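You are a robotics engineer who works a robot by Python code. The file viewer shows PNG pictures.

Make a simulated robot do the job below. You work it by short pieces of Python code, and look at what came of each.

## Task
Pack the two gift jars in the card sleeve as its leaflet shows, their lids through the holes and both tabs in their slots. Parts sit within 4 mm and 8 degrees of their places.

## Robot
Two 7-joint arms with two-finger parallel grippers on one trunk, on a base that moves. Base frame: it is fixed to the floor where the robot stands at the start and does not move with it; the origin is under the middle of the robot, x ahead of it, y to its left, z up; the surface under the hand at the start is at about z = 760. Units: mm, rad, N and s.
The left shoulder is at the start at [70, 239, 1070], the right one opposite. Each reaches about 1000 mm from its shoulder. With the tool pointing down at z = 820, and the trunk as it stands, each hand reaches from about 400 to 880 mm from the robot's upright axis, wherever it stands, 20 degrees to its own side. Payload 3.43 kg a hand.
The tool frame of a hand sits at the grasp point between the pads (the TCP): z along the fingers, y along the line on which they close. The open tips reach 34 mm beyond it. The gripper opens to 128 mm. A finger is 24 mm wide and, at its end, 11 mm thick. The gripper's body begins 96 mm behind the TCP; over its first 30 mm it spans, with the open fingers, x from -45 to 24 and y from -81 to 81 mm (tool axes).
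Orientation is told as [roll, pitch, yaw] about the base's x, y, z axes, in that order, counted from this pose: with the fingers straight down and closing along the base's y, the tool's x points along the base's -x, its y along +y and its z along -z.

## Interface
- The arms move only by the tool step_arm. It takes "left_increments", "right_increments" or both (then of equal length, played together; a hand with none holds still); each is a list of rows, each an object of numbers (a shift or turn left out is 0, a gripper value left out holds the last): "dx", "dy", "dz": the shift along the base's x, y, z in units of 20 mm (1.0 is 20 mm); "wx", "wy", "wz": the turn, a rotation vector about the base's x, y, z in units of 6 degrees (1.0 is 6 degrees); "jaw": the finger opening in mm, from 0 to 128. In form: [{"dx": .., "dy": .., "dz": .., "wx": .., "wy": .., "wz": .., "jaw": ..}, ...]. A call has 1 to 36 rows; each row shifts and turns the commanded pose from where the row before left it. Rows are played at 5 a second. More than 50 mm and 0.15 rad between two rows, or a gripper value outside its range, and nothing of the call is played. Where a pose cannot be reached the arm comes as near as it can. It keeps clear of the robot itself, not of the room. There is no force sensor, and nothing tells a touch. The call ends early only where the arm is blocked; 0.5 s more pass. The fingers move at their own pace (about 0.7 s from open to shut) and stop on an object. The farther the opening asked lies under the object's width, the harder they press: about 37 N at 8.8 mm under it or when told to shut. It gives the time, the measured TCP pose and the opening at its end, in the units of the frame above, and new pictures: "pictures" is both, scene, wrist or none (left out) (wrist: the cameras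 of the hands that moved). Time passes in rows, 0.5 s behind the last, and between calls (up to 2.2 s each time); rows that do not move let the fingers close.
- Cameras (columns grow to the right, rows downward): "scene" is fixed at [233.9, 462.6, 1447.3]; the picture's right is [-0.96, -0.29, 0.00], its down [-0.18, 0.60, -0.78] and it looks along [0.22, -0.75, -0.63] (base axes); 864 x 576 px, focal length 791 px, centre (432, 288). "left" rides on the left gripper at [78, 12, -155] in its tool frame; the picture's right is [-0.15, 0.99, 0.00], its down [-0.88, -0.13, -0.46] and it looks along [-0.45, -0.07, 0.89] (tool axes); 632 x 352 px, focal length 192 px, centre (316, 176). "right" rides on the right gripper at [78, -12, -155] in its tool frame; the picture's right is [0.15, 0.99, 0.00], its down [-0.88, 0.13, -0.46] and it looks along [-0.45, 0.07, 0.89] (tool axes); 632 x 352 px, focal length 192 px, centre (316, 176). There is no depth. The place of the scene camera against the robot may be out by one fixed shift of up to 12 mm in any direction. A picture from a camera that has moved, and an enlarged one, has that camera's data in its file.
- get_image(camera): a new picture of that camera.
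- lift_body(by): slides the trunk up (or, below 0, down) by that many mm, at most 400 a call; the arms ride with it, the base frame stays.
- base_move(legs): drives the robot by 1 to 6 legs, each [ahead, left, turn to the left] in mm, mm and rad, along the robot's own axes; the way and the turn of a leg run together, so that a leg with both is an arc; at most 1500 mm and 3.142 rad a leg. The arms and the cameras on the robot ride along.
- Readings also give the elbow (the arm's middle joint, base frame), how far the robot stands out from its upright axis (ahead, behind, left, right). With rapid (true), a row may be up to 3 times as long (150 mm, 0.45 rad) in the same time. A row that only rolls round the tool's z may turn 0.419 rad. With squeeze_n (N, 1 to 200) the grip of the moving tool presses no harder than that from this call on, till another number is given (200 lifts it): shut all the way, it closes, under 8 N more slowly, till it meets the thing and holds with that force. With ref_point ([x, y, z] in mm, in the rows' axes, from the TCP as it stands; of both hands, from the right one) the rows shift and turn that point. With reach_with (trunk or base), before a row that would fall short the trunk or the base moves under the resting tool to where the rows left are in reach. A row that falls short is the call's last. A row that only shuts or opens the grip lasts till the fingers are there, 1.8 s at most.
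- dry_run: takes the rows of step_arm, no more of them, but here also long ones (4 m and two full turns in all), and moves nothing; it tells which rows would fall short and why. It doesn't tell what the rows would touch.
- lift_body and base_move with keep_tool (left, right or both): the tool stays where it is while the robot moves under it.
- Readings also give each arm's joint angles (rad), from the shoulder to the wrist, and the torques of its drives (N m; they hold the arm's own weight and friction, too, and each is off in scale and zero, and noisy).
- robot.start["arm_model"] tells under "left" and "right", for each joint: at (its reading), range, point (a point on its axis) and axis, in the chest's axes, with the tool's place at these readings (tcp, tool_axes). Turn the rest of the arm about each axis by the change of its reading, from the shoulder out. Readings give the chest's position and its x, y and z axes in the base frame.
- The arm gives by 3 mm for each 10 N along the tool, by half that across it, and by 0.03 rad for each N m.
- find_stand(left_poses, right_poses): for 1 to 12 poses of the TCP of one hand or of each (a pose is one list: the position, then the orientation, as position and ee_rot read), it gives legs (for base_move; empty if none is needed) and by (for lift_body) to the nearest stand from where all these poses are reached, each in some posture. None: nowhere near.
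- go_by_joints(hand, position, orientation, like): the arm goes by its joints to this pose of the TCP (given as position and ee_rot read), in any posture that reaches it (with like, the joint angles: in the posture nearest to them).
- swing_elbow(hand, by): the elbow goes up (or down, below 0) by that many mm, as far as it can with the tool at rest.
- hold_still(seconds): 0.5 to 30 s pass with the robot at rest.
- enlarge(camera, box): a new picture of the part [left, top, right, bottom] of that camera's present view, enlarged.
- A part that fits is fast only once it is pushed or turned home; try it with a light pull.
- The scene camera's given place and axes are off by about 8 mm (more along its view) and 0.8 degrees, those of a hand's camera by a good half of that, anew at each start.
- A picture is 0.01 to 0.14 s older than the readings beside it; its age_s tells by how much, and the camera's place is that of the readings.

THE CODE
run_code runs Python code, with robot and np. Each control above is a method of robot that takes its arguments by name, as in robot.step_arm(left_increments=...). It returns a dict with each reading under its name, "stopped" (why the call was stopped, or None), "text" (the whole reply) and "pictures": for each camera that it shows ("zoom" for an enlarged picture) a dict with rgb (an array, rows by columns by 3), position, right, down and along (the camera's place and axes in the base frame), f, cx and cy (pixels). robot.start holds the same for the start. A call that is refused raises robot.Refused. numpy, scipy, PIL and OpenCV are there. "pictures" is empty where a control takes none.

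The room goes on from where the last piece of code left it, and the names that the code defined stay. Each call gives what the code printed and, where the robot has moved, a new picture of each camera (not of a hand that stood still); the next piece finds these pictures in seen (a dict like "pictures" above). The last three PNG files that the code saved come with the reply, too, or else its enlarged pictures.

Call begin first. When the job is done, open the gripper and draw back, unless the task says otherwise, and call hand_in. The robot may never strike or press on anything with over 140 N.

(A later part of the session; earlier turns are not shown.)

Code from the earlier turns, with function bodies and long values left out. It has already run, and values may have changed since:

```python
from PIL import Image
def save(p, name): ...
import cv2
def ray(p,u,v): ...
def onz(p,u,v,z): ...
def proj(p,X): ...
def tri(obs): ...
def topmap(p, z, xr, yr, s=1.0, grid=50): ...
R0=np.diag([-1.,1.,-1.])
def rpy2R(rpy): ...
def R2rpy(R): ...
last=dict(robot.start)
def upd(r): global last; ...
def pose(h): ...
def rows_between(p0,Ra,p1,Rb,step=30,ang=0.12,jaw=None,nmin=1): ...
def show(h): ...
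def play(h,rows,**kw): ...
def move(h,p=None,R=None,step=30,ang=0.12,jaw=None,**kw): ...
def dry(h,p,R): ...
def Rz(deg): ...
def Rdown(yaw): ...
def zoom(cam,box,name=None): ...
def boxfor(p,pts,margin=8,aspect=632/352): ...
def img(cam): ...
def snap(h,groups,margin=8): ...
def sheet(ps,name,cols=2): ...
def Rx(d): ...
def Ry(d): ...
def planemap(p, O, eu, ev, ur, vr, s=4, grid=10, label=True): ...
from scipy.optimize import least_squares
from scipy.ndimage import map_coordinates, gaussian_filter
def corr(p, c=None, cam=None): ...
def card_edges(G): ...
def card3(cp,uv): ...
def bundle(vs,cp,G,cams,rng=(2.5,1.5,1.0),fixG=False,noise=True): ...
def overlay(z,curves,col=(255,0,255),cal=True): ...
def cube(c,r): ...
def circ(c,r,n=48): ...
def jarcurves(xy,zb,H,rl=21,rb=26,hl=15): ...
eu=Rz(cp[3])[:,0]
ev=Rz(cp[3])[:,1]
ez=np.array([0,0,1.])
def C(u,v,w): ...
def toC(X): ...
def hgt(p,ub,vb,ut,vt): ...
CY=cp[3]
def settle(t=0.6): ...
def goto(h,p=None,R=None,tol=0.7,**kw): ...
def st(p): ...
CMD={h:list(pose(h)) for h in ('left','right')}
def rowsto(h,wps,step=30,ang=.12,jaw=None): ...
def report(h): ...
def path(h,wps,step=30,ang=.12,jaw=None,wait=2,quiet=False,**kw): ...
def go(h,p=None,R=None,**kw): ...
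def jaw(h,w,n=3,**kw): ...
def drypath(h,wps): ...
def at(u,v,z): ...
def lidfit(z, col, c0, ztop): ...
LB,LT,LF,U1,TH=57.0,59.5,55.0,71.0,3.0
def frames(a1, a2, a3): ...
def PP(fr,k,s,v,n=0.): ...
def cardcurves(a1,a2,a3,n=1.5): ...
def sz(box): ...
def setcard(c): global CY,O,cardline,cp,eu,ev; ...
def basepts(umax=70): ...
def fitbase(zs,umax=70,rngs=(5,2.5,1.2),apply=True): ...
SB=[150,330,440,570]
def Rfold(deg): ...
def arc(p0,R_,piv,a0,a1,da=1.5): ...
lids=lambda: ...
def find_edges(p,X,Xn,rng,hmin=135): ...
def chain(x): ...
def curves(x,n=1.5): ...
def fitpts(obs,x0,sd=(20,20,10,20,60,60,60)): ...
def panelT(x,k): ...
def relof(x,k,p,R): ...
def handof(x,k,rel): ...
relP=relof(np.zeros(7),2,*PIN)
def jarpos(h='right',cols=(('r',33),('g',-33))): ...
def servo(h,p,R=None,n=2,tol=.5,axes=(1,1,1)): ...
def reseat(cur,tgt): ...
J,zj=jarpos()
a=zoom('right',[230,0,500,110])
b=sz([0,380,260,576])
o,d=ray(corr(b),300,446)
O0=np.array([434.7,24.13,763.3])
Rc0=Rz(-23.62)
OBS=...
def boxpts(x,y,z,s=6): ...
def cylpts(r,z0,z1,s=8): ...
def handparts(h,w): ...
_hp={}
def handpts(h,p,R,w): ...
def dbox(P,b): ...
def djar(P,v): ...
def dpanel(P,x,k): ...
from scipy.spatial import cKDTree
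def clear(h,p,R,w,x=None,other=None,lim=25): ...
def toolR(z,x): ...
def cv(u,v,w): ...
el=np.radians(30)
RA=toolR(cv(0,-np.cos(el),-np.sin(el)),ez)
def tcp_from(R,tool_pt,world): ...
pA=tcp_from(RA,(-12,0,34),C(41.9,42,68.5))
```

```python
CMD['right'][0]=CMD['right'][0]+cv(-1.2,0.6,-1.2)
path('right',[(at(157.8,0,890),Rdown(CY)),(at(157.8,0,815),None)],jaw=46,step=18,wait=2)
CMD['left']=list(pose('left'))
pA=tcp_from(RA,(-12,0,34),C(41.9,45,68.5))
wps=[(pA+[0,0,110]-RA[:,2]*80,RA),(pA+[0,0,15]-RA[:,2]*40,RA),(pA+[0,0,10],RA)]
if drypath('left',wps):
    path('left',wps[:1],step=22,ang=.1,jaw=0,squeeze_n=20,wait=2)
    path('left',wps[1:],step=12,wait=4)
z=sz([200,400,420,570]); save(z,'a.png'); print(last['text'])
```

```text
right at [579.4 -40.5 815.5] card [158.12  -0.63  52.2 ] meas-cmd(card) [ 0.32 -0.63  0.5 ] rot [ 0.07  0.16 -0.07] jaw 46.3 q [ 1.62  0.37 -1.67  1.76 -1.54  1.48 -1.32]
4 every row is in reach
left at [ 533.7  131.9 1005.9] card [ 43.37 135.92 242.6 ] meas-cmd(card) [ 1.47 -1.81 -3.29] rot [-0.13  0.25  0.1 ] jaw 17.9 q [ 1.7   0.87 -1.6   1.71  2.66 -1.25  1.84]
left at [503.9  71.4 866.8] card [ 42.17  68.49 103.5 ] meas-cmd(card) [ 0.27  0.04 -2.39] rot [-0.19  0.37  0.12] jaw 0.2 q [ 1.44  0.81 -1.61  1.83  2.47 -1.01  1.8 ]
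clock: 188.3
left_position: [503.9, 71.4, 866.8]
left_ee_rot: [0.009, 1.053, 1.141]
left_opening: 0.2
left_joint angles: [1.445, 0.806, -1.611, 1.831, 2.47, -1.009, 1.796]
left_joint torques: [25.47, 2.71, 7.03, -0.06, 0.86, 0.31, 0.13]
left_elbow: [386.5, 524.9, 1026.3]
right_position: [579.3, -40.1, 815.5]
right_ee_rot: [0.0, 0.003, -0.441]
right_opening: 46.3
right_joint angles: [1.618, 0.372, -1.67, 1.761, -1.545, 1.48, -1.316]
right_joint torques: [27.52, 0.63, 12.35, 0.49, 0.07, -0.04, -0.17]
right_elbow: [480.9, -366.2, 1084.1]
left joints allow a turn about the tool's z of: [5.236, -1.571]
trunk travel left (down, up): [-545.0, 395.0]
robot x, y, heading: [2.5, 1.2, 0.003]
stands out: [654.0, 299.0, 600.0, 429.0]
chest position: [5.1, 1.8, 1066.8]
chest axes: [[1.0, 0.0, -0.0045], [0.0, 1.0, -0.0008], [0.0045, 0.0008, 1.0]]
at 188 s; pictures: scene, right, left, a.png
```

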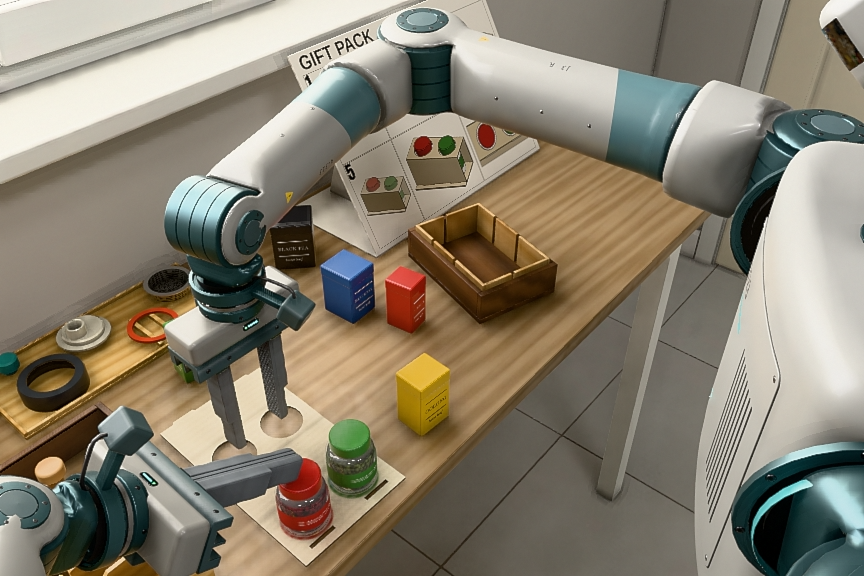

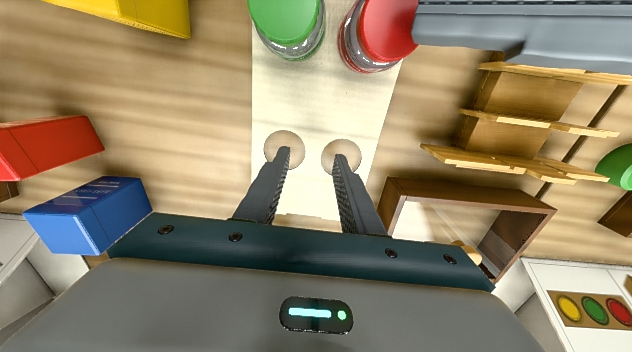

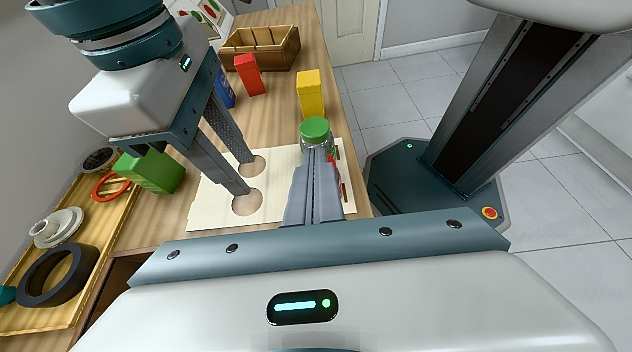

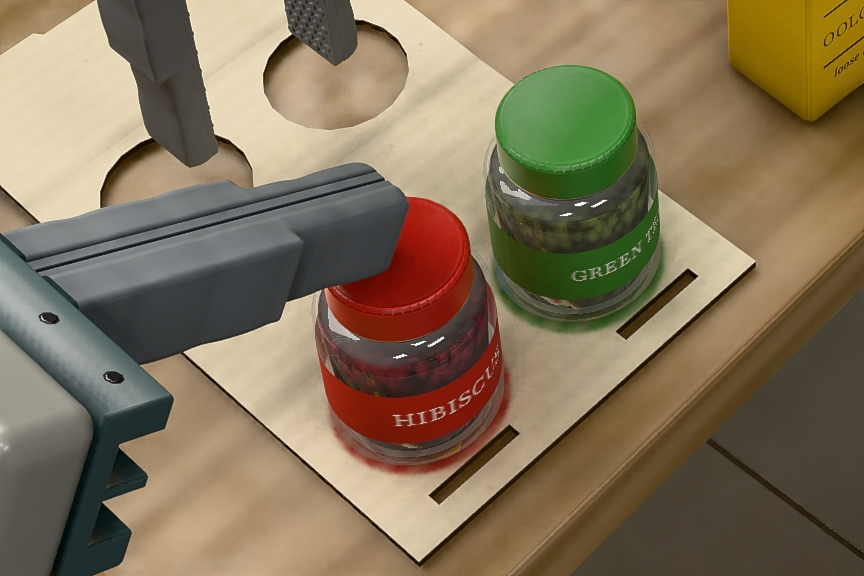

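```python
for dz in (5,3.5,2,1,0,-1):
    go('left',pA+[0,0,dz],step=1.5,wait=1,quiet=True); print(dz,toC(pose('left')[0]),pose('left')[0][2]-pA[2],last['left_joint torques'])
z=sz([200,400,420,570]); Image.fromarray(overlay(z,curves(np.zeros(7))+lids())).save('a.png')
```

```text
5 [41.94 68.49 98.3 ] 2.407695154586804 [24.26, 1.56, 7.41, 0.08, 0.68, 0.51, 0.13]
3.5 [42.96 67.97 96.5 ] 0.607695154586736 [24.34, 2.45, 7.39, -0.41, 0.73, 0.33, 0.09]
2 [41.84 69.66 95.5 ] -0.39230484541326405 [24.19, 2.81, 6.95, -0.25, 0.76, 0.29, 0.09]
1 [42.28 69.42 95.3 ] -0.5923048454131958 [23.19, 1.85, 7.43, 0.0, 0.48, 0.25, 0.1]
0 [42.24 69.51 95.1 ] -0.7923048454132413 [21.63, 2.82, 6.18, 0.33, -0.27, 0.01, 0.1]
-1 [42.28 69.65 95.  ] -0.892304845413264 [21.07, 2.86, 4.9, -1.05, -0.89, 0.07, 0.16]
at 192 s; pictures: scene, left, a.png
```

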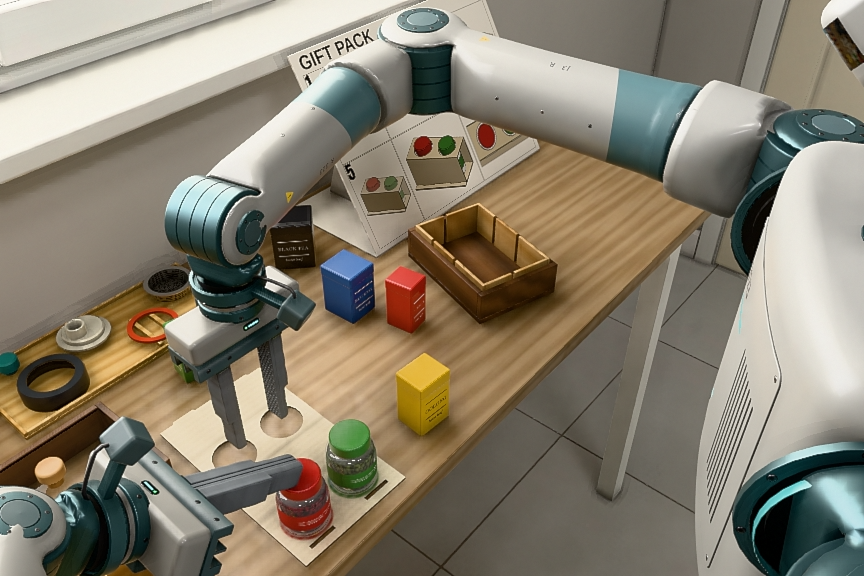

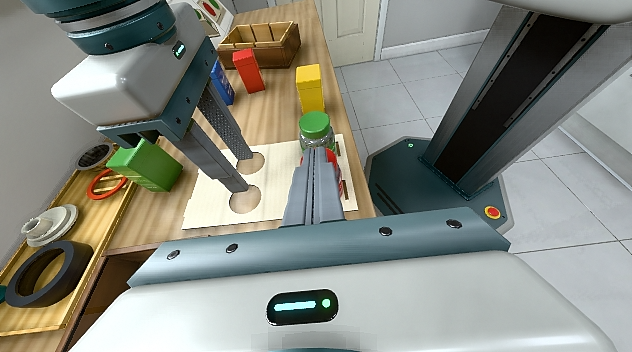

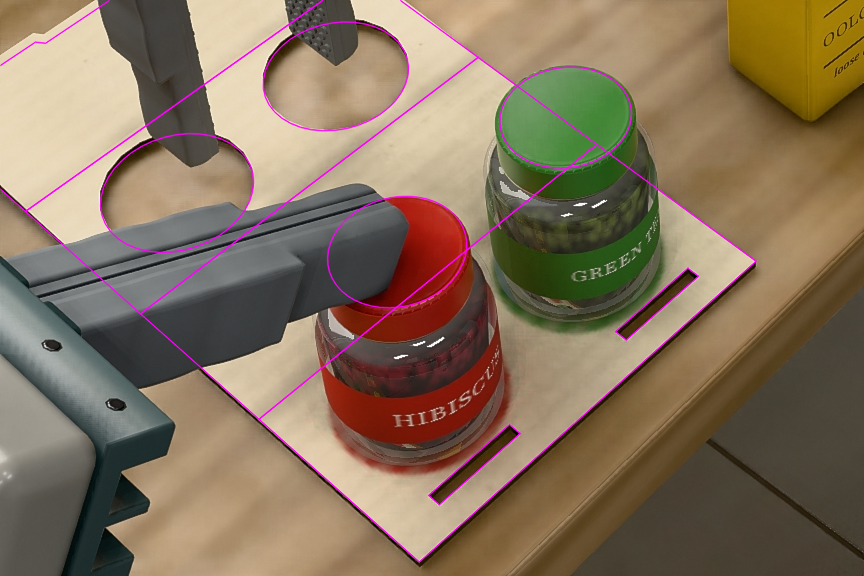

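```python
go('left',pA+[0,0,-3],step=1,wait=1); print(last['left_joint torques'])
go('right',at(157.8,0.3,799),step=5,wait=2)
servo('right',at(157.8,0,798),axes=(1,1,0))
c=CMD['right'][0].copy()
for zc in (796,795,794,793.3):
    go('right',[c[0],c[1],zc],wait=1,quiet=True); print(zc,toC(pose('right')[0]),pose('right')[0][2],last['right_joint torques'])
p,zz=snap('right',[cube(C(157.8,0,0),35)],2)
sheet([overlay(zz[0],curves(np.zeros(7)))],'a.png',1); print(last['left_joint torques'])
```

```text
left at [504.5  72.4 858.3] card [42.28 69.65 95.  ] meas-cmd(card) [0.38 1.2  2.11] rot [-0.41  0.32  0.09] jaw 0.2 q [ 1.42  0.8  -1.61  1.82  2.46 -1.    1.78]
[19.22, 2.02, 3.78, -1.06, -1.98, -0.13, 0.11]
right at [578.2 -39.2 800.8] card [156.48   0.04  37.5 ] meas-cmd(card) [-1.32 -0.26  1.8 ] rot [ 0.07  0.16 -0.07] jaw 46.3 q [ 1.6   0.37 -1.68  1.76 -1.57  1.46 -1.32]
right at [578.9 -39.9 799.4] card [157.41  -0.3   36.1 ] meas-cmd(card) [-1.31 -0.57  0.4 ] rot [0.07 0.16 0.04] jaw 46.3 q [ 1.59  0.37 -1.68  1.75 -1.57  1.46 -1.32]
796 [156.51  -0.72  33.  ] 796.3 [27.41, 0.26, 12.26, 1.24, -0.01, -0.06, -0.1]
795 [156.8   0.3  31.6] 794.9 [27.09, 0.02, 12.24, 1.16, 0.0, -0.1, -0.09]
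794 [158.29   0.89  30.5 ] 793.8 [27.04, 0.83, 12.11, 0.65, -0.01, -0.1, -0.18]
793.3 [157.93   0.94  30.7 ] 794.0 [28.25, 0.01, 12.35, 1.06, 0.11, 0.03, -0.11]
[19.7, 2.03, 3.7, 0.22, -2.07, -0.08, 0.18]
at 197 s; pictures: scene, right, a.png
```

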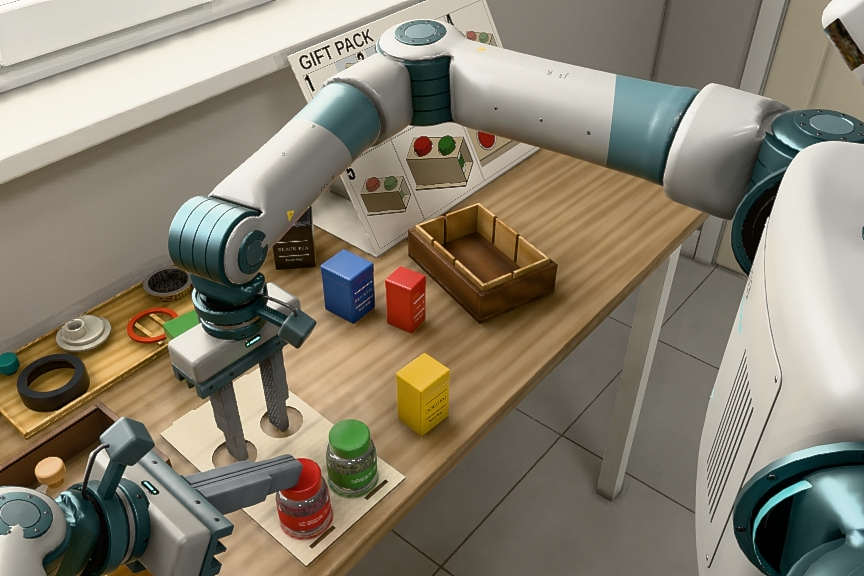

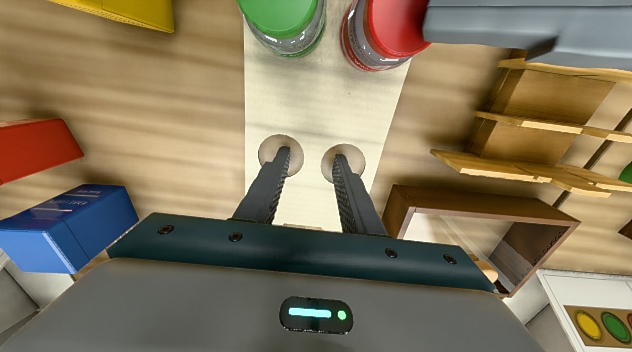

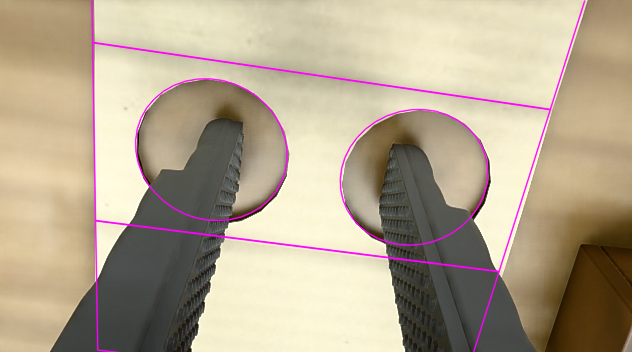

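```python
jaw('right',30,n=3,squeeze_n=12)
jaw('right',0,n=8,squeeze_n=4); settle(1.0); report('right')
jaw('right',0,n=5,squeeze_n=16); settle(1.0); report('right')
z=sz(SB); fitbase([z],65)
H1=C(71,0,-1.5); PIN=(CMD['right'][0].copy(),CMD['right'][1].copy())
drypath('right',arc(*PIN,H1,0,65,5))
path('right',arc(*PIN,H1,0,25,1.25),wait=3)
z=sz(SB); fitbase([z],65,apply=False); print(last['left_joint torques']); report('left')
zl=zoom('left',[150,60,390,240]); zl['hand']='left'
x=np.array([0,0,0,0,25,25,25.])
sheet([overlay(z,curves(x)+lids()),overlay(zl,curves(x))],'a.png')
```

```text
right at [580.3 -38.3 794.9] card [158.     1.75  31.6 ] meas-cmd(card) [-0.72  1.48  1.6 ] rot [-0.11  0.3   0.1 ] jaw 29.8 q [ 1.59  0.36 -1.69  1.75 -1.57  1.46 -1.32]
right at [580.  -38.5 794.6] card [157.81   1.44  31.3 ] meas-cmd(card) [-0.91  1.17  1.3 ] rot [-0.19  0.28  0.22] jaw 24.8 q [ 1.59  0.36 -1.69  1.75 -1.57  1.46 -1.32]
right at [580.  -38.5 794.6] card [157.81   1.44  31.3 ] meas-cmd(card) [-0.91  1.17  1.3 ] rot [-0.19  0.28  0.22] jaw 24.8 q [ 1.59  0.36 -1.69  1.75 -1.57  1.46 -1.32]
right at [579.9 -38.4 794.6] card [157.68   1.49  31.3 ] meas-cmd(card) [-1.04  1.21  1.3 ] rot [-0.21  0.1   0.62] jaw 24.2 q [ 1.59  0.36 -1.69  1.75 -1.58  1.46 -1.33]
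right at [579.9 -38.4 794.6] card [157.68   1.49  31.3 ] meas-cmd(card) [-1.04  1.21  1.3 ] rot [-0.26  0.12  0.67] jaw 24.2 q [ 1.59  0.36 -1.69  1.75 -1.58  1.46 -1.33]
base [436.36  27.65 -25.53] shift(card) [-0.32  0.15] dyaw -0.34 n [77] med 0.06
13 every row is in reach
right at [559.4 -29.2 826. ] card [135.53   1.74  62.7 ] meas-cmd(card) [-1.95  0.67 -1.56] rot [-0.1   0.07  0.53] jaw 24.4 q [ 1.71  0.26 -1.79  2.02 -1.89  1.61 -0.94]
base [437.21  27.6  -25.8 ] shift(card) [0.79 0.32] dyaw -0.26 n [73] med 0.05
[19.63, 2.17, 3.52, -0.22, -2.08, -0.04, 0.18]
left at [504.   70.7 857.9] card [42.48 68.   94.6 ] meas-cmd(card) [ 0.66 -0.55  1.71] rot [-0.48  0.29  0.13] jaw 0.2 q [ 1.42  0.8  -1.61  1.82  2.46 -1.    1.78]
at 209 s; pictures: scene, right, a.png
```

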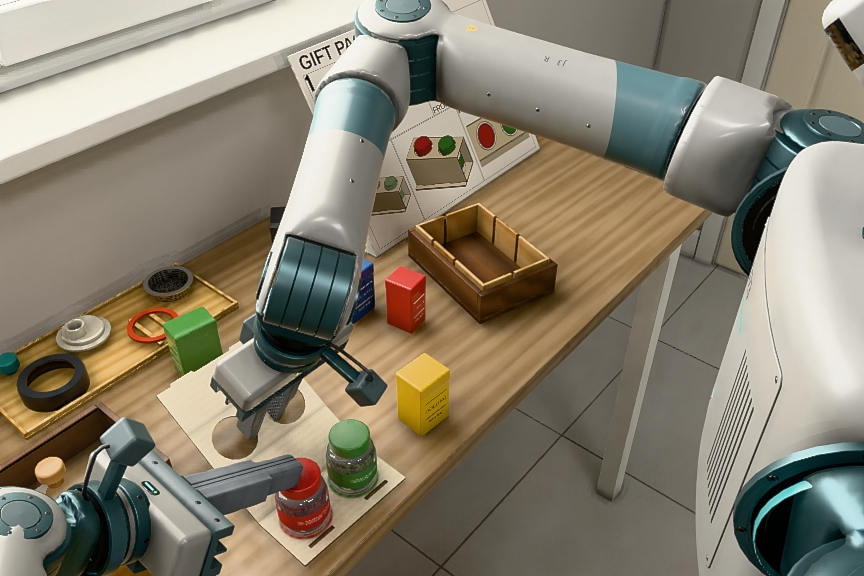

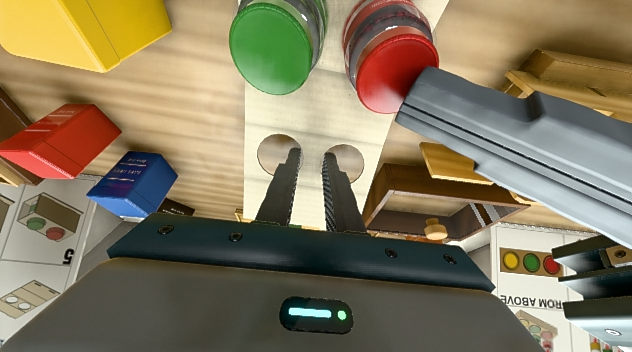

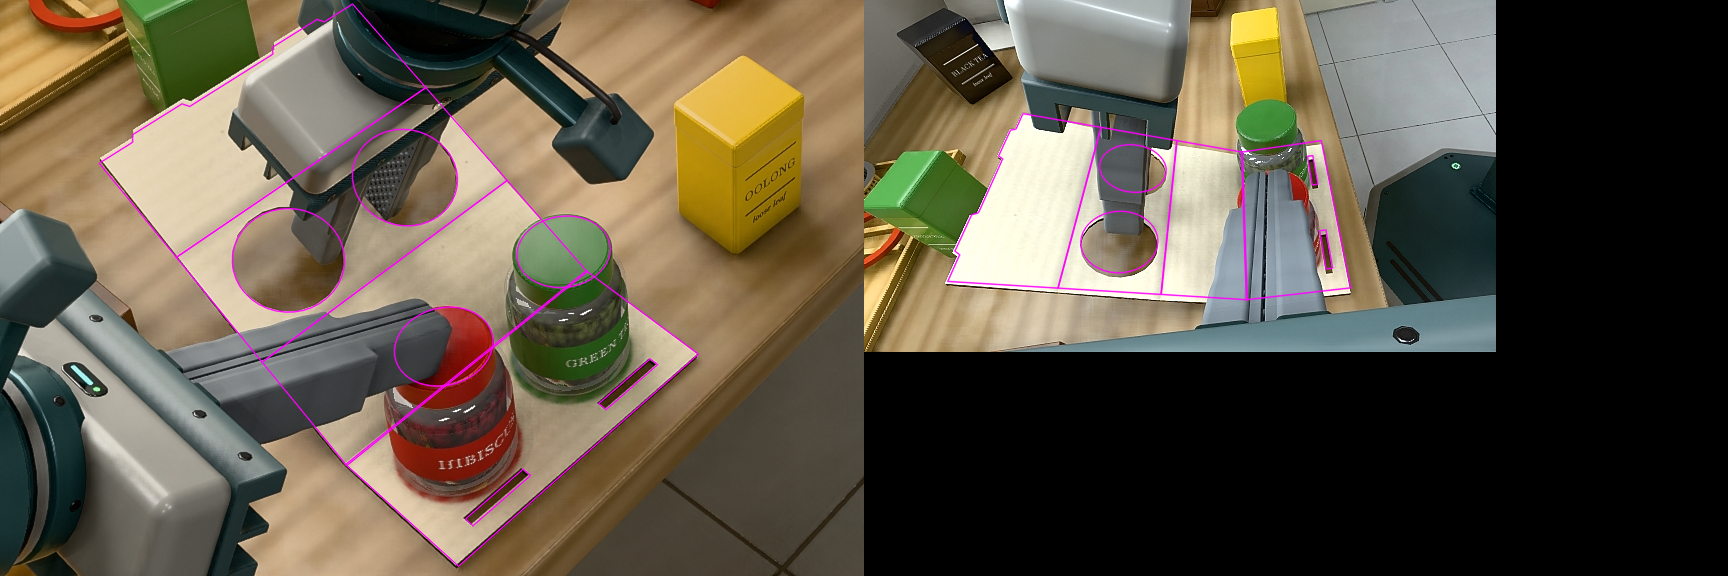

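```python
def look(x,lbox=[150,40,400,240],name='a.png'):
    z=sz(SB); zl=zoom('left',lbox); zl['hand']='left'
    sheet([overlay(z,curves(x)+lids()),cv2.resize(overlay(zl,curves(x)),None,fx=1.5,fy=1.5)],name); return z,zl
path('right',arc(*PIN,H1,25,50,1.25),wait=3)
print(last['left_joint torques']); report('left')
x=np.array([0,0,0,0,50,50,50.]); z,zl=look(x); fitbase([z],65,apply=False)
for th in (55,60,65,70):
    print(th,clear('left',*pose('left'),0,None,('right',*arc(*PIN,H1,0,th)[-1],24)))
```

```text
right at [528.9 -14.9 849. ] card [101.84   1.49  85.7 ] meas-cmd(card) [-1.62  0.43 -0.49] rot [-0.47  0.38  0.42] jaw 24.4 q [ 1.92 -0.04 -2.07  2.16 -1.98  1.72 -0.49]
[19.83, 2.61, 2.93, -0.44, -2.15, -0.12, 0.14]
left at [504.1  70.7 857.8] card [42.57 68.04 94.5 ] meas-cmd(card) [ 0.75 -0.5   1.61] rot [-0.48  0.29  0.13] jaw 0.2 q [ 1.43  0.8  -1.61  1.82  2.47 -1.01  1.78]
base [438.31  27.43 -25.69] shift(card) [1.86 0.64] dyaw -0.15 n [56] med 0.04
55 fing/Rjar:-1 fing/o_fing:9 fing/o_body:17 body/racktab:20
60 fing/Rjar:-1 fing/o_fing:4 body/racktab:20 fing/o_body:24
65 fing/Rjar:-1 fing/o_fing:1 body/racktab:20
70 fing/Rjar:-1 fing/o_fing:1 body/racktab:20
at 214 s; pictures: scene, right, a.png
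```

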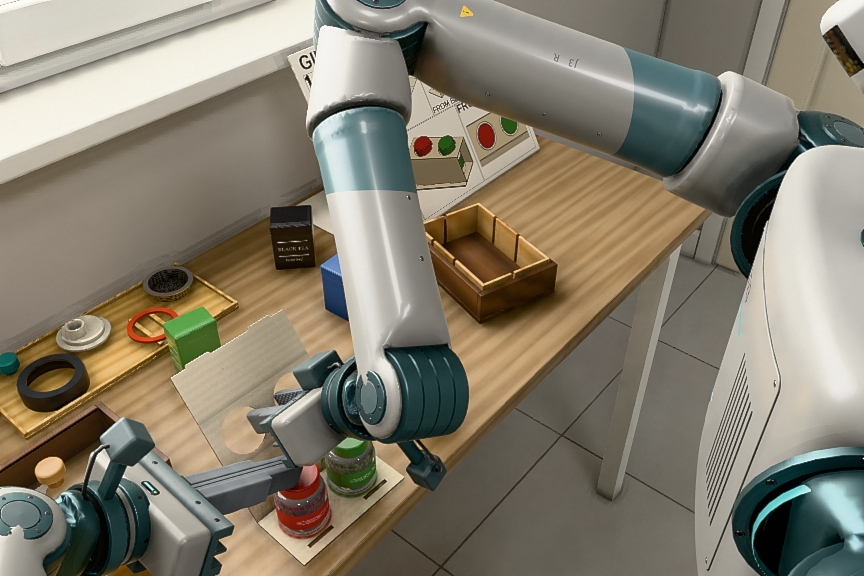

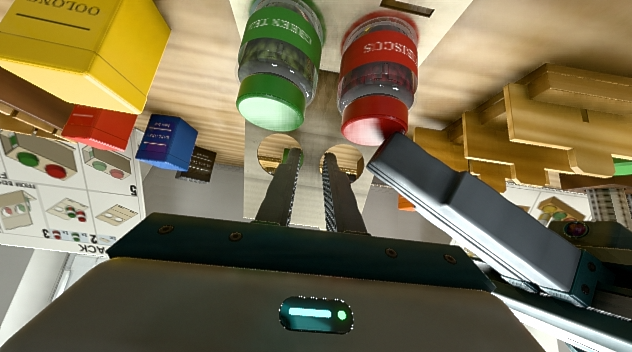

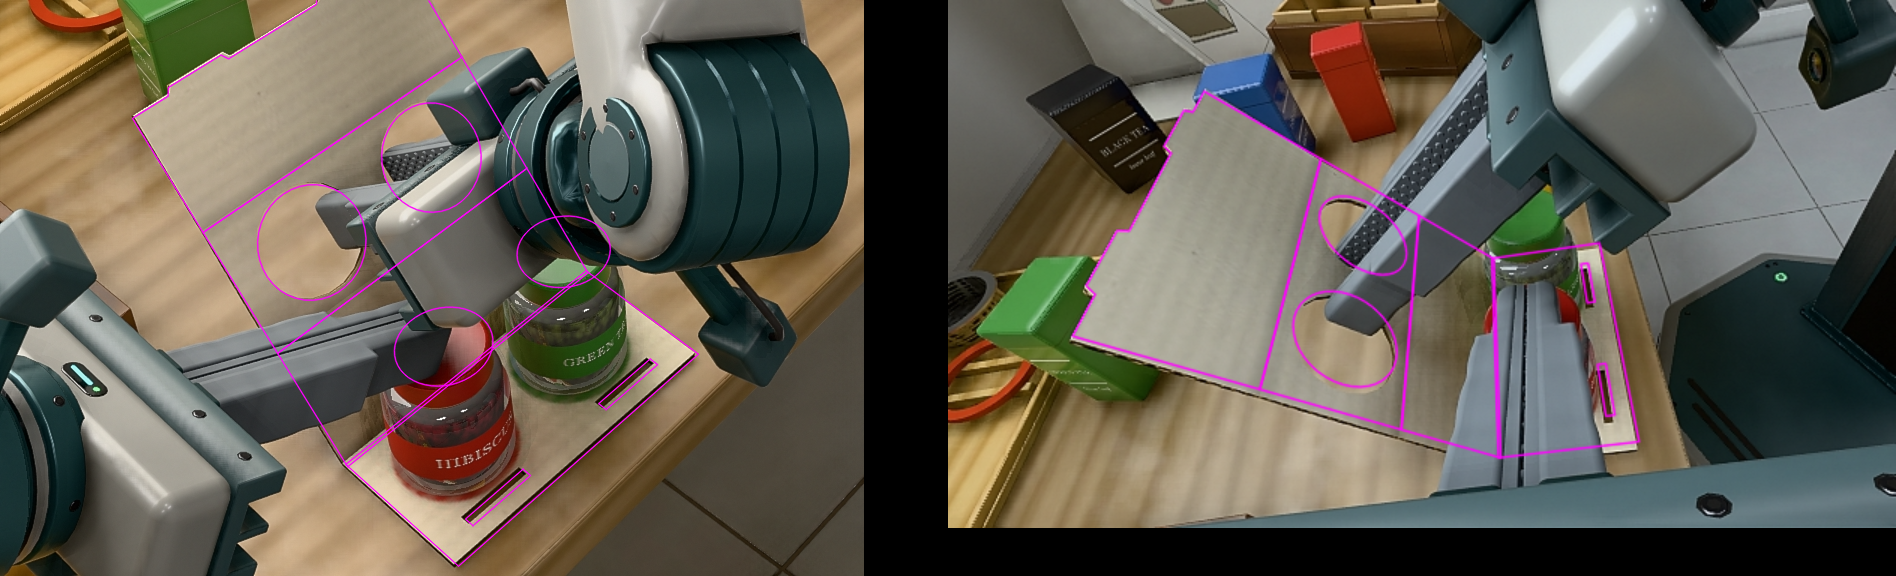

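```python
path('right',arc(*PIN,H1,50,58,1.0),wait=3); settle(2)
zc=sz([240,490,300,540]); save(zc,'b.png')
zr_=zoom('right',[230,40,470,220],'c.png')
path('right',arc(*PIN,H1,58,41,1.25),wait=3)
jaw('right',33,n=5); settle(1)
print(last['left_joint torques'])
x=np.array([1,0,0,0,38,38,38.]); z,zl=look(x); fitbase([z],65,apply=False)
```

```text
right at [518.  -11.1 852.6] card [90.37  0.22 89.3 ] meas-cmd(card) [-0.57 -0.84 -0.56] rot [-0.33  0.42  0.42] jaw 24.4 q [ 1.96 -0.17 -2.15  2.18 -1.98  1.78 -0.35]
right at [541.4 -20.3 844. ] card [115.45   2.01  80.7 ] meas-cmd(card) [-1.33  0.95  0.66] rot [-0.66  0.21  0.48] jaw 24.4 q [ 1.96  0.03 -2.07  2.12 -1.92  1.55 -0.61]
right at [541.1 -20.1 843.8] card [115.09   2.06  80.5 ] meas-cmd(card) [-1.69  1.    0.46] rot [-0.22  0.33  0.04] jaw 33.0 q [ 1.95  0.04 -2.07  2.12 -1.92  1.55 -0.6 ]
[19.61, 2.59, 3.36, 0.2, -2.07, -0.16, 0.21]
base [438.66  27.35 -25.46] shift(card) [2.21 0.72] dyaw 0.08 n [65] med 0.04
at 224 s; pictures: scene, right, b.png, c.png, a.png
```

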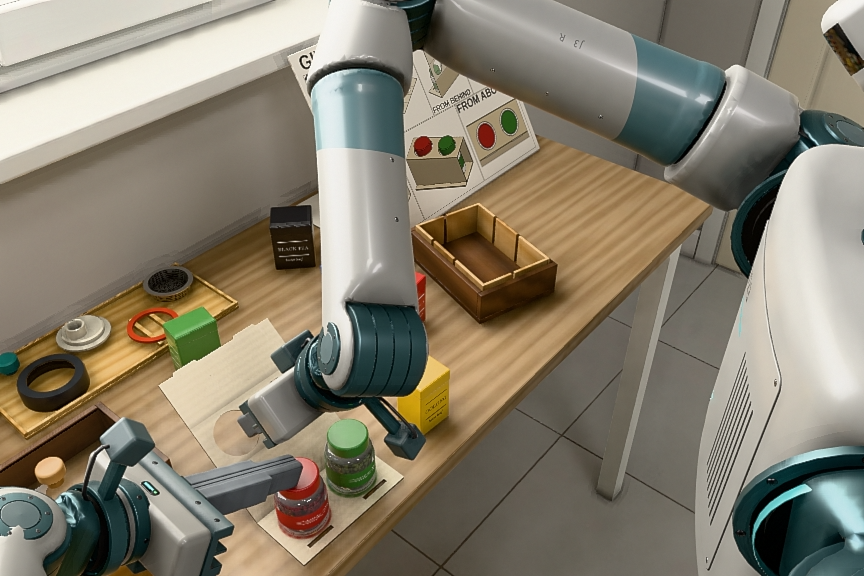

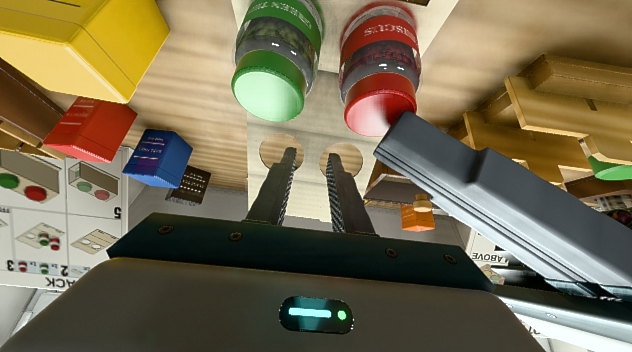

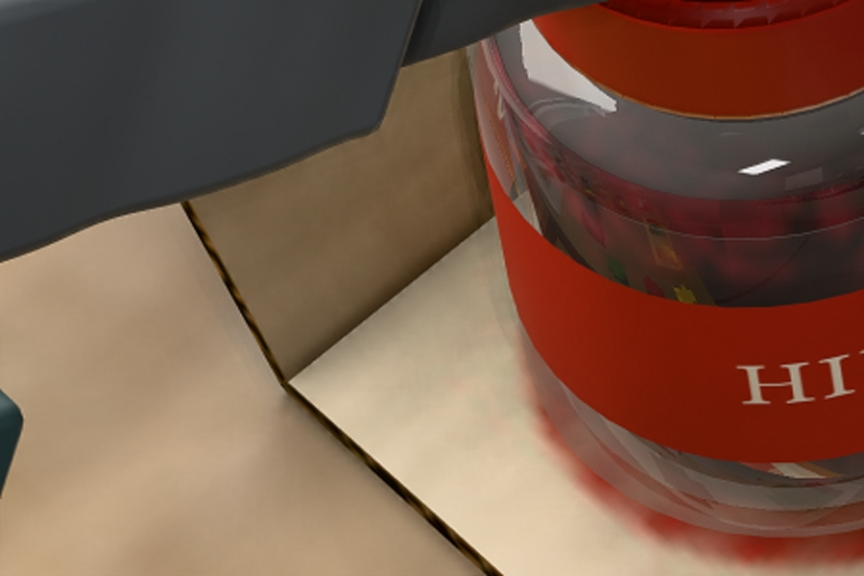

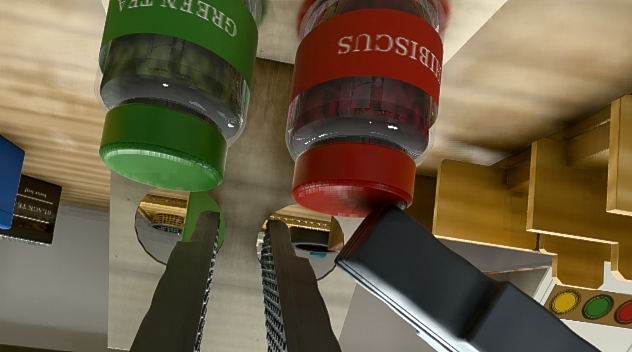

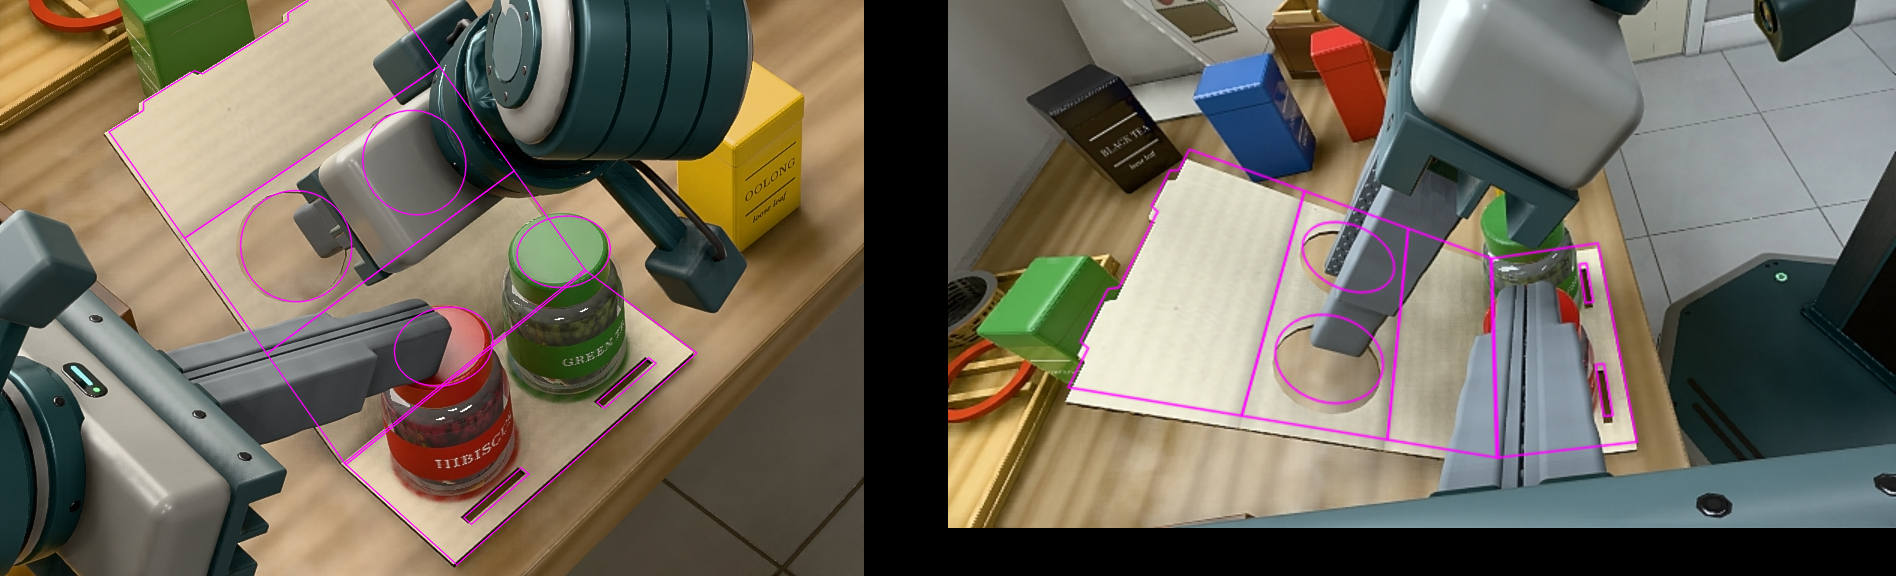

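```python
p,R=CMD['right']
path('right',[(p-R[:,2]*8+[0,0,12],R),(p-R[:,2]*8+[0,0,60]-ev*10,R)],step=8,wait=0,quiet=True)
p=CMD['right'][0]
path('right',[(p+[0,0,25]-ev*60,Rdown(CY)),(at(150,-130,960),Rz(CY)@Rx(35)@R0)],step=20,wait=4)
z=sz(SB); fitbase([z],65)
def model_edges(x,view):
    # outline points of the face that the camera sees, with outward normals
    F=chain(x); out=[];outn=[];kk=[]
    for k in range(4):
        o,M=panelT(x,k); n=1.25 if (view-o)@M[:,2]>0 else -1.25
        if k==0:n=1.5
        L=(U1,LB,LT,LF)[k]; pts=[]
        for s in np.arange(3,L-2,3.): pts+=[(s,70.1,0,1),(s,-70.1,0,-1)]
        if k==0:
            pts+=[(0,v,-1,0) for v in np.linspace(-67,67,24)]+[(9.5,sg*v,1,0) for v in np.arange(25,53,4) for sg in (1,-1)]
        if k==2:
            for sg in (1,-1):
                for a in np.linspace(0,2*np.pi,20,endpoint=False): pts.append((29.75+24.1*np.cos(a),sg*33+24.1*np.sin(a),-np.cos(a),-np.sin(a)))
        if k==3:
            pts+=[(55,v,1,0) for v in (-67,-63,-59,-18,-12,-6,0,6,12,18,59,63,67)]+[(58,sg*v,1,0) for v in (28,33,38,43,48) for sg in (1,-1)]
        pts=np.array(pts); out.append(F(k,pts[:,0],pts[:,1],n)); outn.append(F(k,pts[:,0]+pts[:,2],pts[:,1]+pts[:,3],n)); kk+= [k]*len(pts)
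        if k==0: T=[]
        T.append(F(k,pts[:,0]-pts[:,3],pts[:,1]+pts[:,2],n))
    return np.vstack(out),np.vstack(outn),np.vstack(T),np.array(kk)
def edges_any(p,X,Xn,rng):
    if 'F' not in p: p['F']=gaussian_filter(p['rgb'].astype(float),(.8,.8,0))
    Fi=p['F']; a=proj(p,X); b=proj(p,Xn); sc=np.linalg.norm(b-a,axis=1); n=(b-a)/(sc[:,None]+1e-9); out=[]
    scale=p['f']/np.linalg.norm(X-p['position'],axis=1)
    for i in range(len(a)):
        r=rng*scale[i]; t=np.arange(-r-1,r+1,.3); q=a[i]+t[:,None]*n[i]
        if q.min()<2 or q[:,0].max()>Fi.shape[1]-3 or q[:,1].max()>Fi.shape[0]-3 or sc[i]<.25*scale[i]: continue
        pr=np.stack([map_coordinates(Fi[...,c],[q[:,1]-.5,q[:,0]-.5],order=1) for c in range(3)],1)
        g=np.linalg.norm(np.gradient(pr,t,axis=0),axis=1)
        pk=[j for j in range(1,len(g)-1) if g[j]>=g[j-1] and g[j]>g[j+1] and g[j]>max(9,.35*g.max())]
        if not pk: continue
        # first edge met when walking outward from a card-coloured pixel
        for j in pk:
            c=pr[max(0,j-9)]
            if c[0]>70 and .8<c[1]/c[0]<1.08 and .62<c[2]/c[0]<1.0: out.append((i,*q[j])); break
    return np.array(out).reshape(-1,3)
def fitstate(zs,x0,rngs=(4,2.5,1.5),sd=(5,5,3,.3,15,15,15)):
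    x0=np.array(x0,float); x=x0.copy(); qs=[corr(z) for z in zs]
    for rg in rngs:
        es=[edges_any(q,*model_edges(x,q['position'])[:2],rg) for q in qs]
        def f(x):
            out=[]
            for q,e in zip(qs,es):
                X,_,T,_k=model_edges(x,q['position']); i=e[:,0].astype(int); a=proj(q,X[i]); t=proj(q,T[i])-a; t/=np.linalg.norm(t,axis=1)[:,None]; d=e[:,1:]-a
                out.append((d[:,0]*t[:,1]-d[:,1]*t[:,0])*np.linalg.norm(X[i]-q['position'],axis=1)/q['f'])
            return np.r_[np.concatenate(out),.5*(x-x0)/np.array(sd)]
        s=least_squares(f,x,loss='cauchy',f_scale=max(.4,rg*.3)); x=s.x
    print('state',x,'creases',np.diff(x[3:]),'n',[len(e) for e in es],'med',round(float(np.median(abs(s.fun))),2)); return x
zl=zoom('left',[150,40,400,240]); zl['hand']='left'
_,zz=snap('right',[cube(C(120,0,50),110)],2)
x=fitstate([z,zl,zz[0]],[0,0,0,0,35,35,35])
sheet([overlay(z,curves(x)+lids()),overlay(zl,curves(x)),overlay(zz[0],curves(x)+lids())],'a.png')
```

```text
right at [ 516.2 -152.3  959.5] card [ 149.61 -127.96  196.2 ] meas-cmd(card) [-0.39  2.04 -0.5 ] rot [-0.25 -0.14  0.27] jaw 33.0 q [ 1.86  1.   -1.65  2.26 -1.43  1.   -1.43]
base [438.67  27.32 -25.44] shift(card) [2.23 0.7 ] dyaw 0.1 n [77] med 0.07
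state [ 0.    1.51  0.28 -0.46 34.95 38.44 37.61] creases [35.41  3.5  -0.84] n [138, 208, 231] med 0.35
at 231 s; pictures: scene, right, a.png
```

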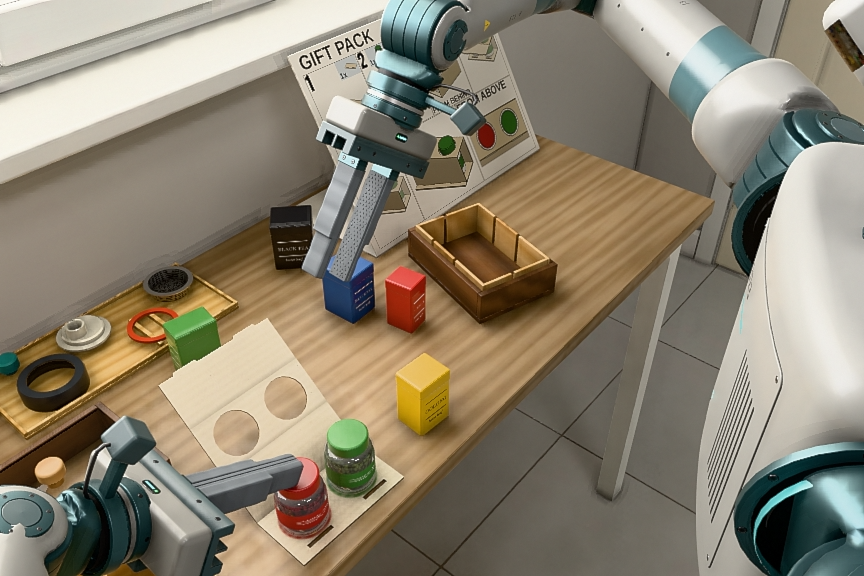

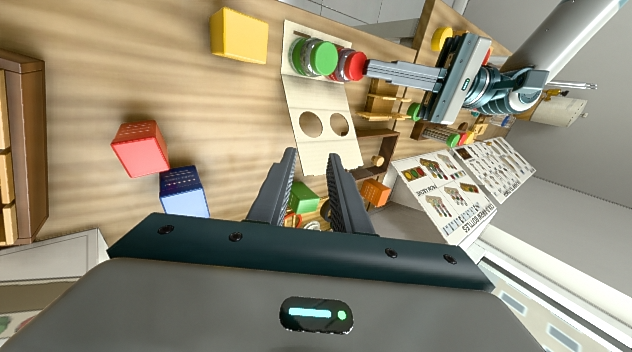

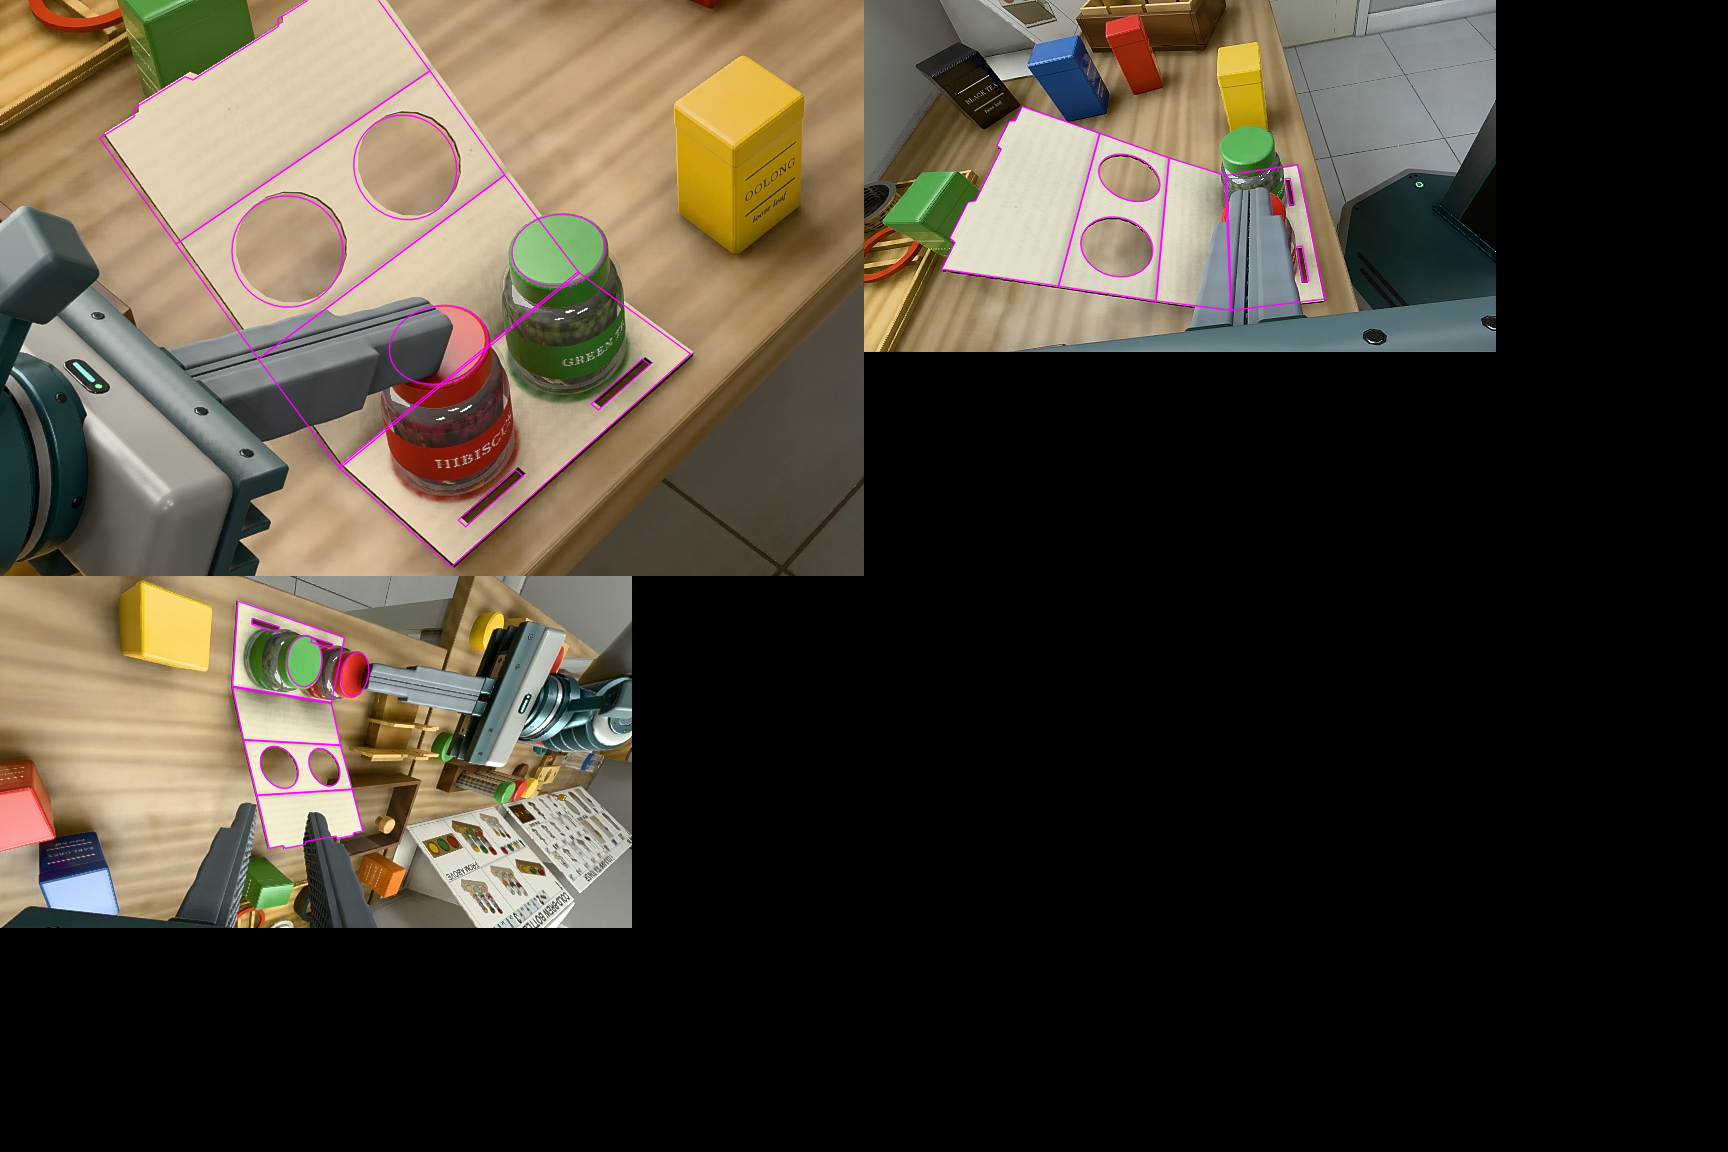

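```python
x35=np.array([0,0.7,0.1,0,35,38.3,37.6])
def relgrasp(s,v,gam,sg,side=1):
    g=np.radians(gam); z=np.array([-np.sin(g),side*np.cos(g),0]); xx=sg*np.array([np.cos(g),side*np.sin(g),0]); R=toolR(z,xx)
    return (np.array([s,v,0])-34*z,R)
def st(a1,a2,a3,b=None):
    b=x35 if b is None else b
    return np.array([b[0],b[1],b[2],0,a1,a2,a3],float)
for gam in (15,30,45,60):
  for sg in (1,-1):
    rel=relgrasp(30,-45,gam,sg); print('gam',gam,'sg',sg)
    wps=[]
    for th in (35,55,75,97):
        p,R=handof(st(th,th+3.3,th+2.6),3,rel); wps.append((p,R))
        if th in (35,97): print('   ',th,clear('right',p,R,20,None,('left',*pose('left'),0),30))
    p,R=wps[0]; drypath('right',[(p-R[:,2]*50+[0,0,30],R)]+wps)
```

```text
gam 15 sg 1
    35 body/blue:-27 body/redtin:-13 wrist/crate:8 wrist/blue:12 wrist/redtin:16 body/table:20 body/crate:24 fing/blue:29
    97 
7 right hand would fall short: row 7 (row 7: joint 4 at its end (1 is at the shoulder); short by 22.0 mm and 0.122 rad; the last pose is in reach with the trunk moved by 100.0 mm; with reach_with the robot looks for a place from which the rows are in reach)
gam 15 sg -1
    35 body/blue:-27 cam/redtin:-19 cam/blue:5 wrist/crate:9 body/redtin:9 wrist/blue:12 wrist/redtin:19 cam/crate:23 body/black:24 body/crate:24 cam/table:28 fing/blue:29
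    97 
6 right hand would fall short: row 3, 4, 5, 6 (row 3: joint 7 at its end (1 is at the shoulder); short by 6.0 mm and 0.0 rad; the last pose is in reach with the trunk moved by 100.0 mm; with reach_with the robot looks for a place from which the rows are in reach)
gam 30 sg 1
    35 body/blue:-6 body/redtin:23 body/black:25 wrist/black:28
    97 
7 right hand would fall short: row 7 (row 7: joint 3, 4 at its end (1 is at the shoulder); short by 26.0 mm and 0.14 rad; the last pose is in reach with the trunk moved by 150.0 mm; with reach_with the robot looks for a place from which the rows are in reach)
gam 30 sg -1
    35 cam/blue:-6 cam/redtin:-1 body/blue:1 body/black:25 wrist/black:29 cam/crate:29
    97 
6 right hand would fall short: row 4, 5, 6 (row 4: joint 7 at its end (1 is at the shoulder); short by 48.0 mm and 0.297 rad; the last pose is in reach with the trunk moved by 150.0 mm; with reach_with the robot looks for a place from which the rows are in reach)
gam 45 sg 1
    35 body/blue:24 body/black:26
    97 
7 right hand would fall short: row 7 (row 7: joint 4 at its end (1 is at the shoulder); short by 14.0 mm and 0.087 rad; the last pose is in reach with the trunk moved by -100.0 mm; with reach_with the robot looks for a place from which the rows are in reach)
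gam 45 sg -1
    35 cam/blue:15
    97 
6 right hand would fall short: row 6 (row 6: joint 4 at its end (1 is at the shoulder); short by 15.0 mm and 0.087 rad; the last pose is in reach with the trunk moved by -100.0 mm; with reach_with the robot looks for a place from which the rows are in reach)
gam 60 sg 1
    35 
    97 
7 every row is in reach
gam 60 sg -1
    35 
    97 
6 right hand would fall short: row 2, 3, 4 (row 2: joint 6, 7 at its end (1 is at the shoulder); short by 6.0 mm and 0.052 rad; another posture of the arm reaches the last pose; with reach_with the robot looks for a place from which the rows are in reach)
at 231 s; pictures: scene
```

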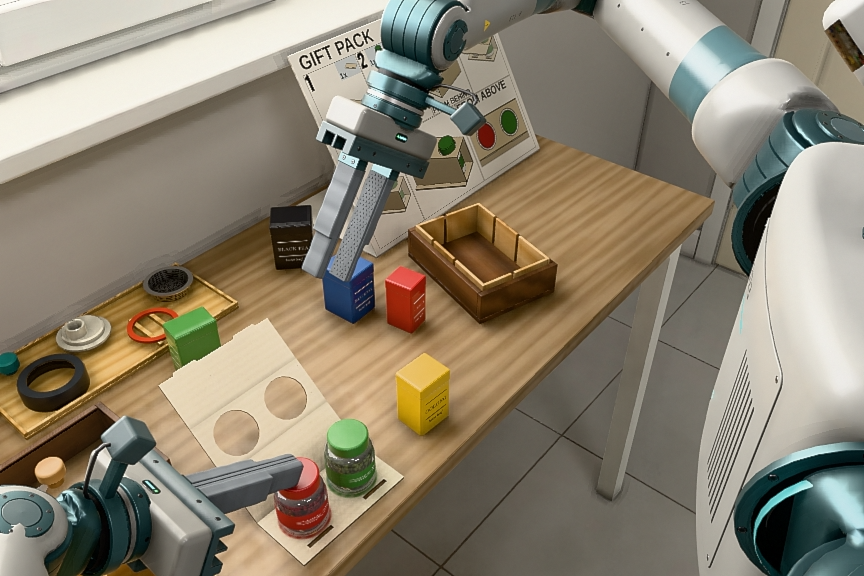

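```python
pr=img('right'); pr['hand']='right'; ps=img('scene'); ps['hand']='scene'
zr_=zoom('right',[420,190,632,352]); zr_['hand']='right'
print(toC(onz(corr(ps),330,187,760)),toC(onz(corr(ps),215,243,760)))
def rayatu(p,uv,u):
    o,d=ray(corr(p),*uv); t=(u-toC(o)[0])/(d@eu); return toC(o+t*d)
for u in (340,380,420,460): print(u,rayatu(ps,(100,150),u),rayatu(ps,(100,122),u))
L=lambda u,w:np.array([C(u,v,w) for v in np.linspace(-500,1500,60)])
save(zr_,'a.png'); save(sz([0,0,432,288]),'b.png')
pl=img('left'); pl['hand']='left'; save(zoom('left',[0,0,250,200]),'c.png')
```

```text
[ 495.25 -420.12   -3.3 ] [ 505.12 -197.55   -3.3 ]
340 [340.     2.91 294.86] [340.    -4.93 322.55]
380 [380.   -14.33 273.11] [380.   -22.6  302.35]
420 [420.   -31.56 251.35] [420.   -40.28 282.15]
460 [460.  -48.8 229.6] [460.   -57.95 261.96]
at 231 s; pictures: a.png, b.png, c.png
```

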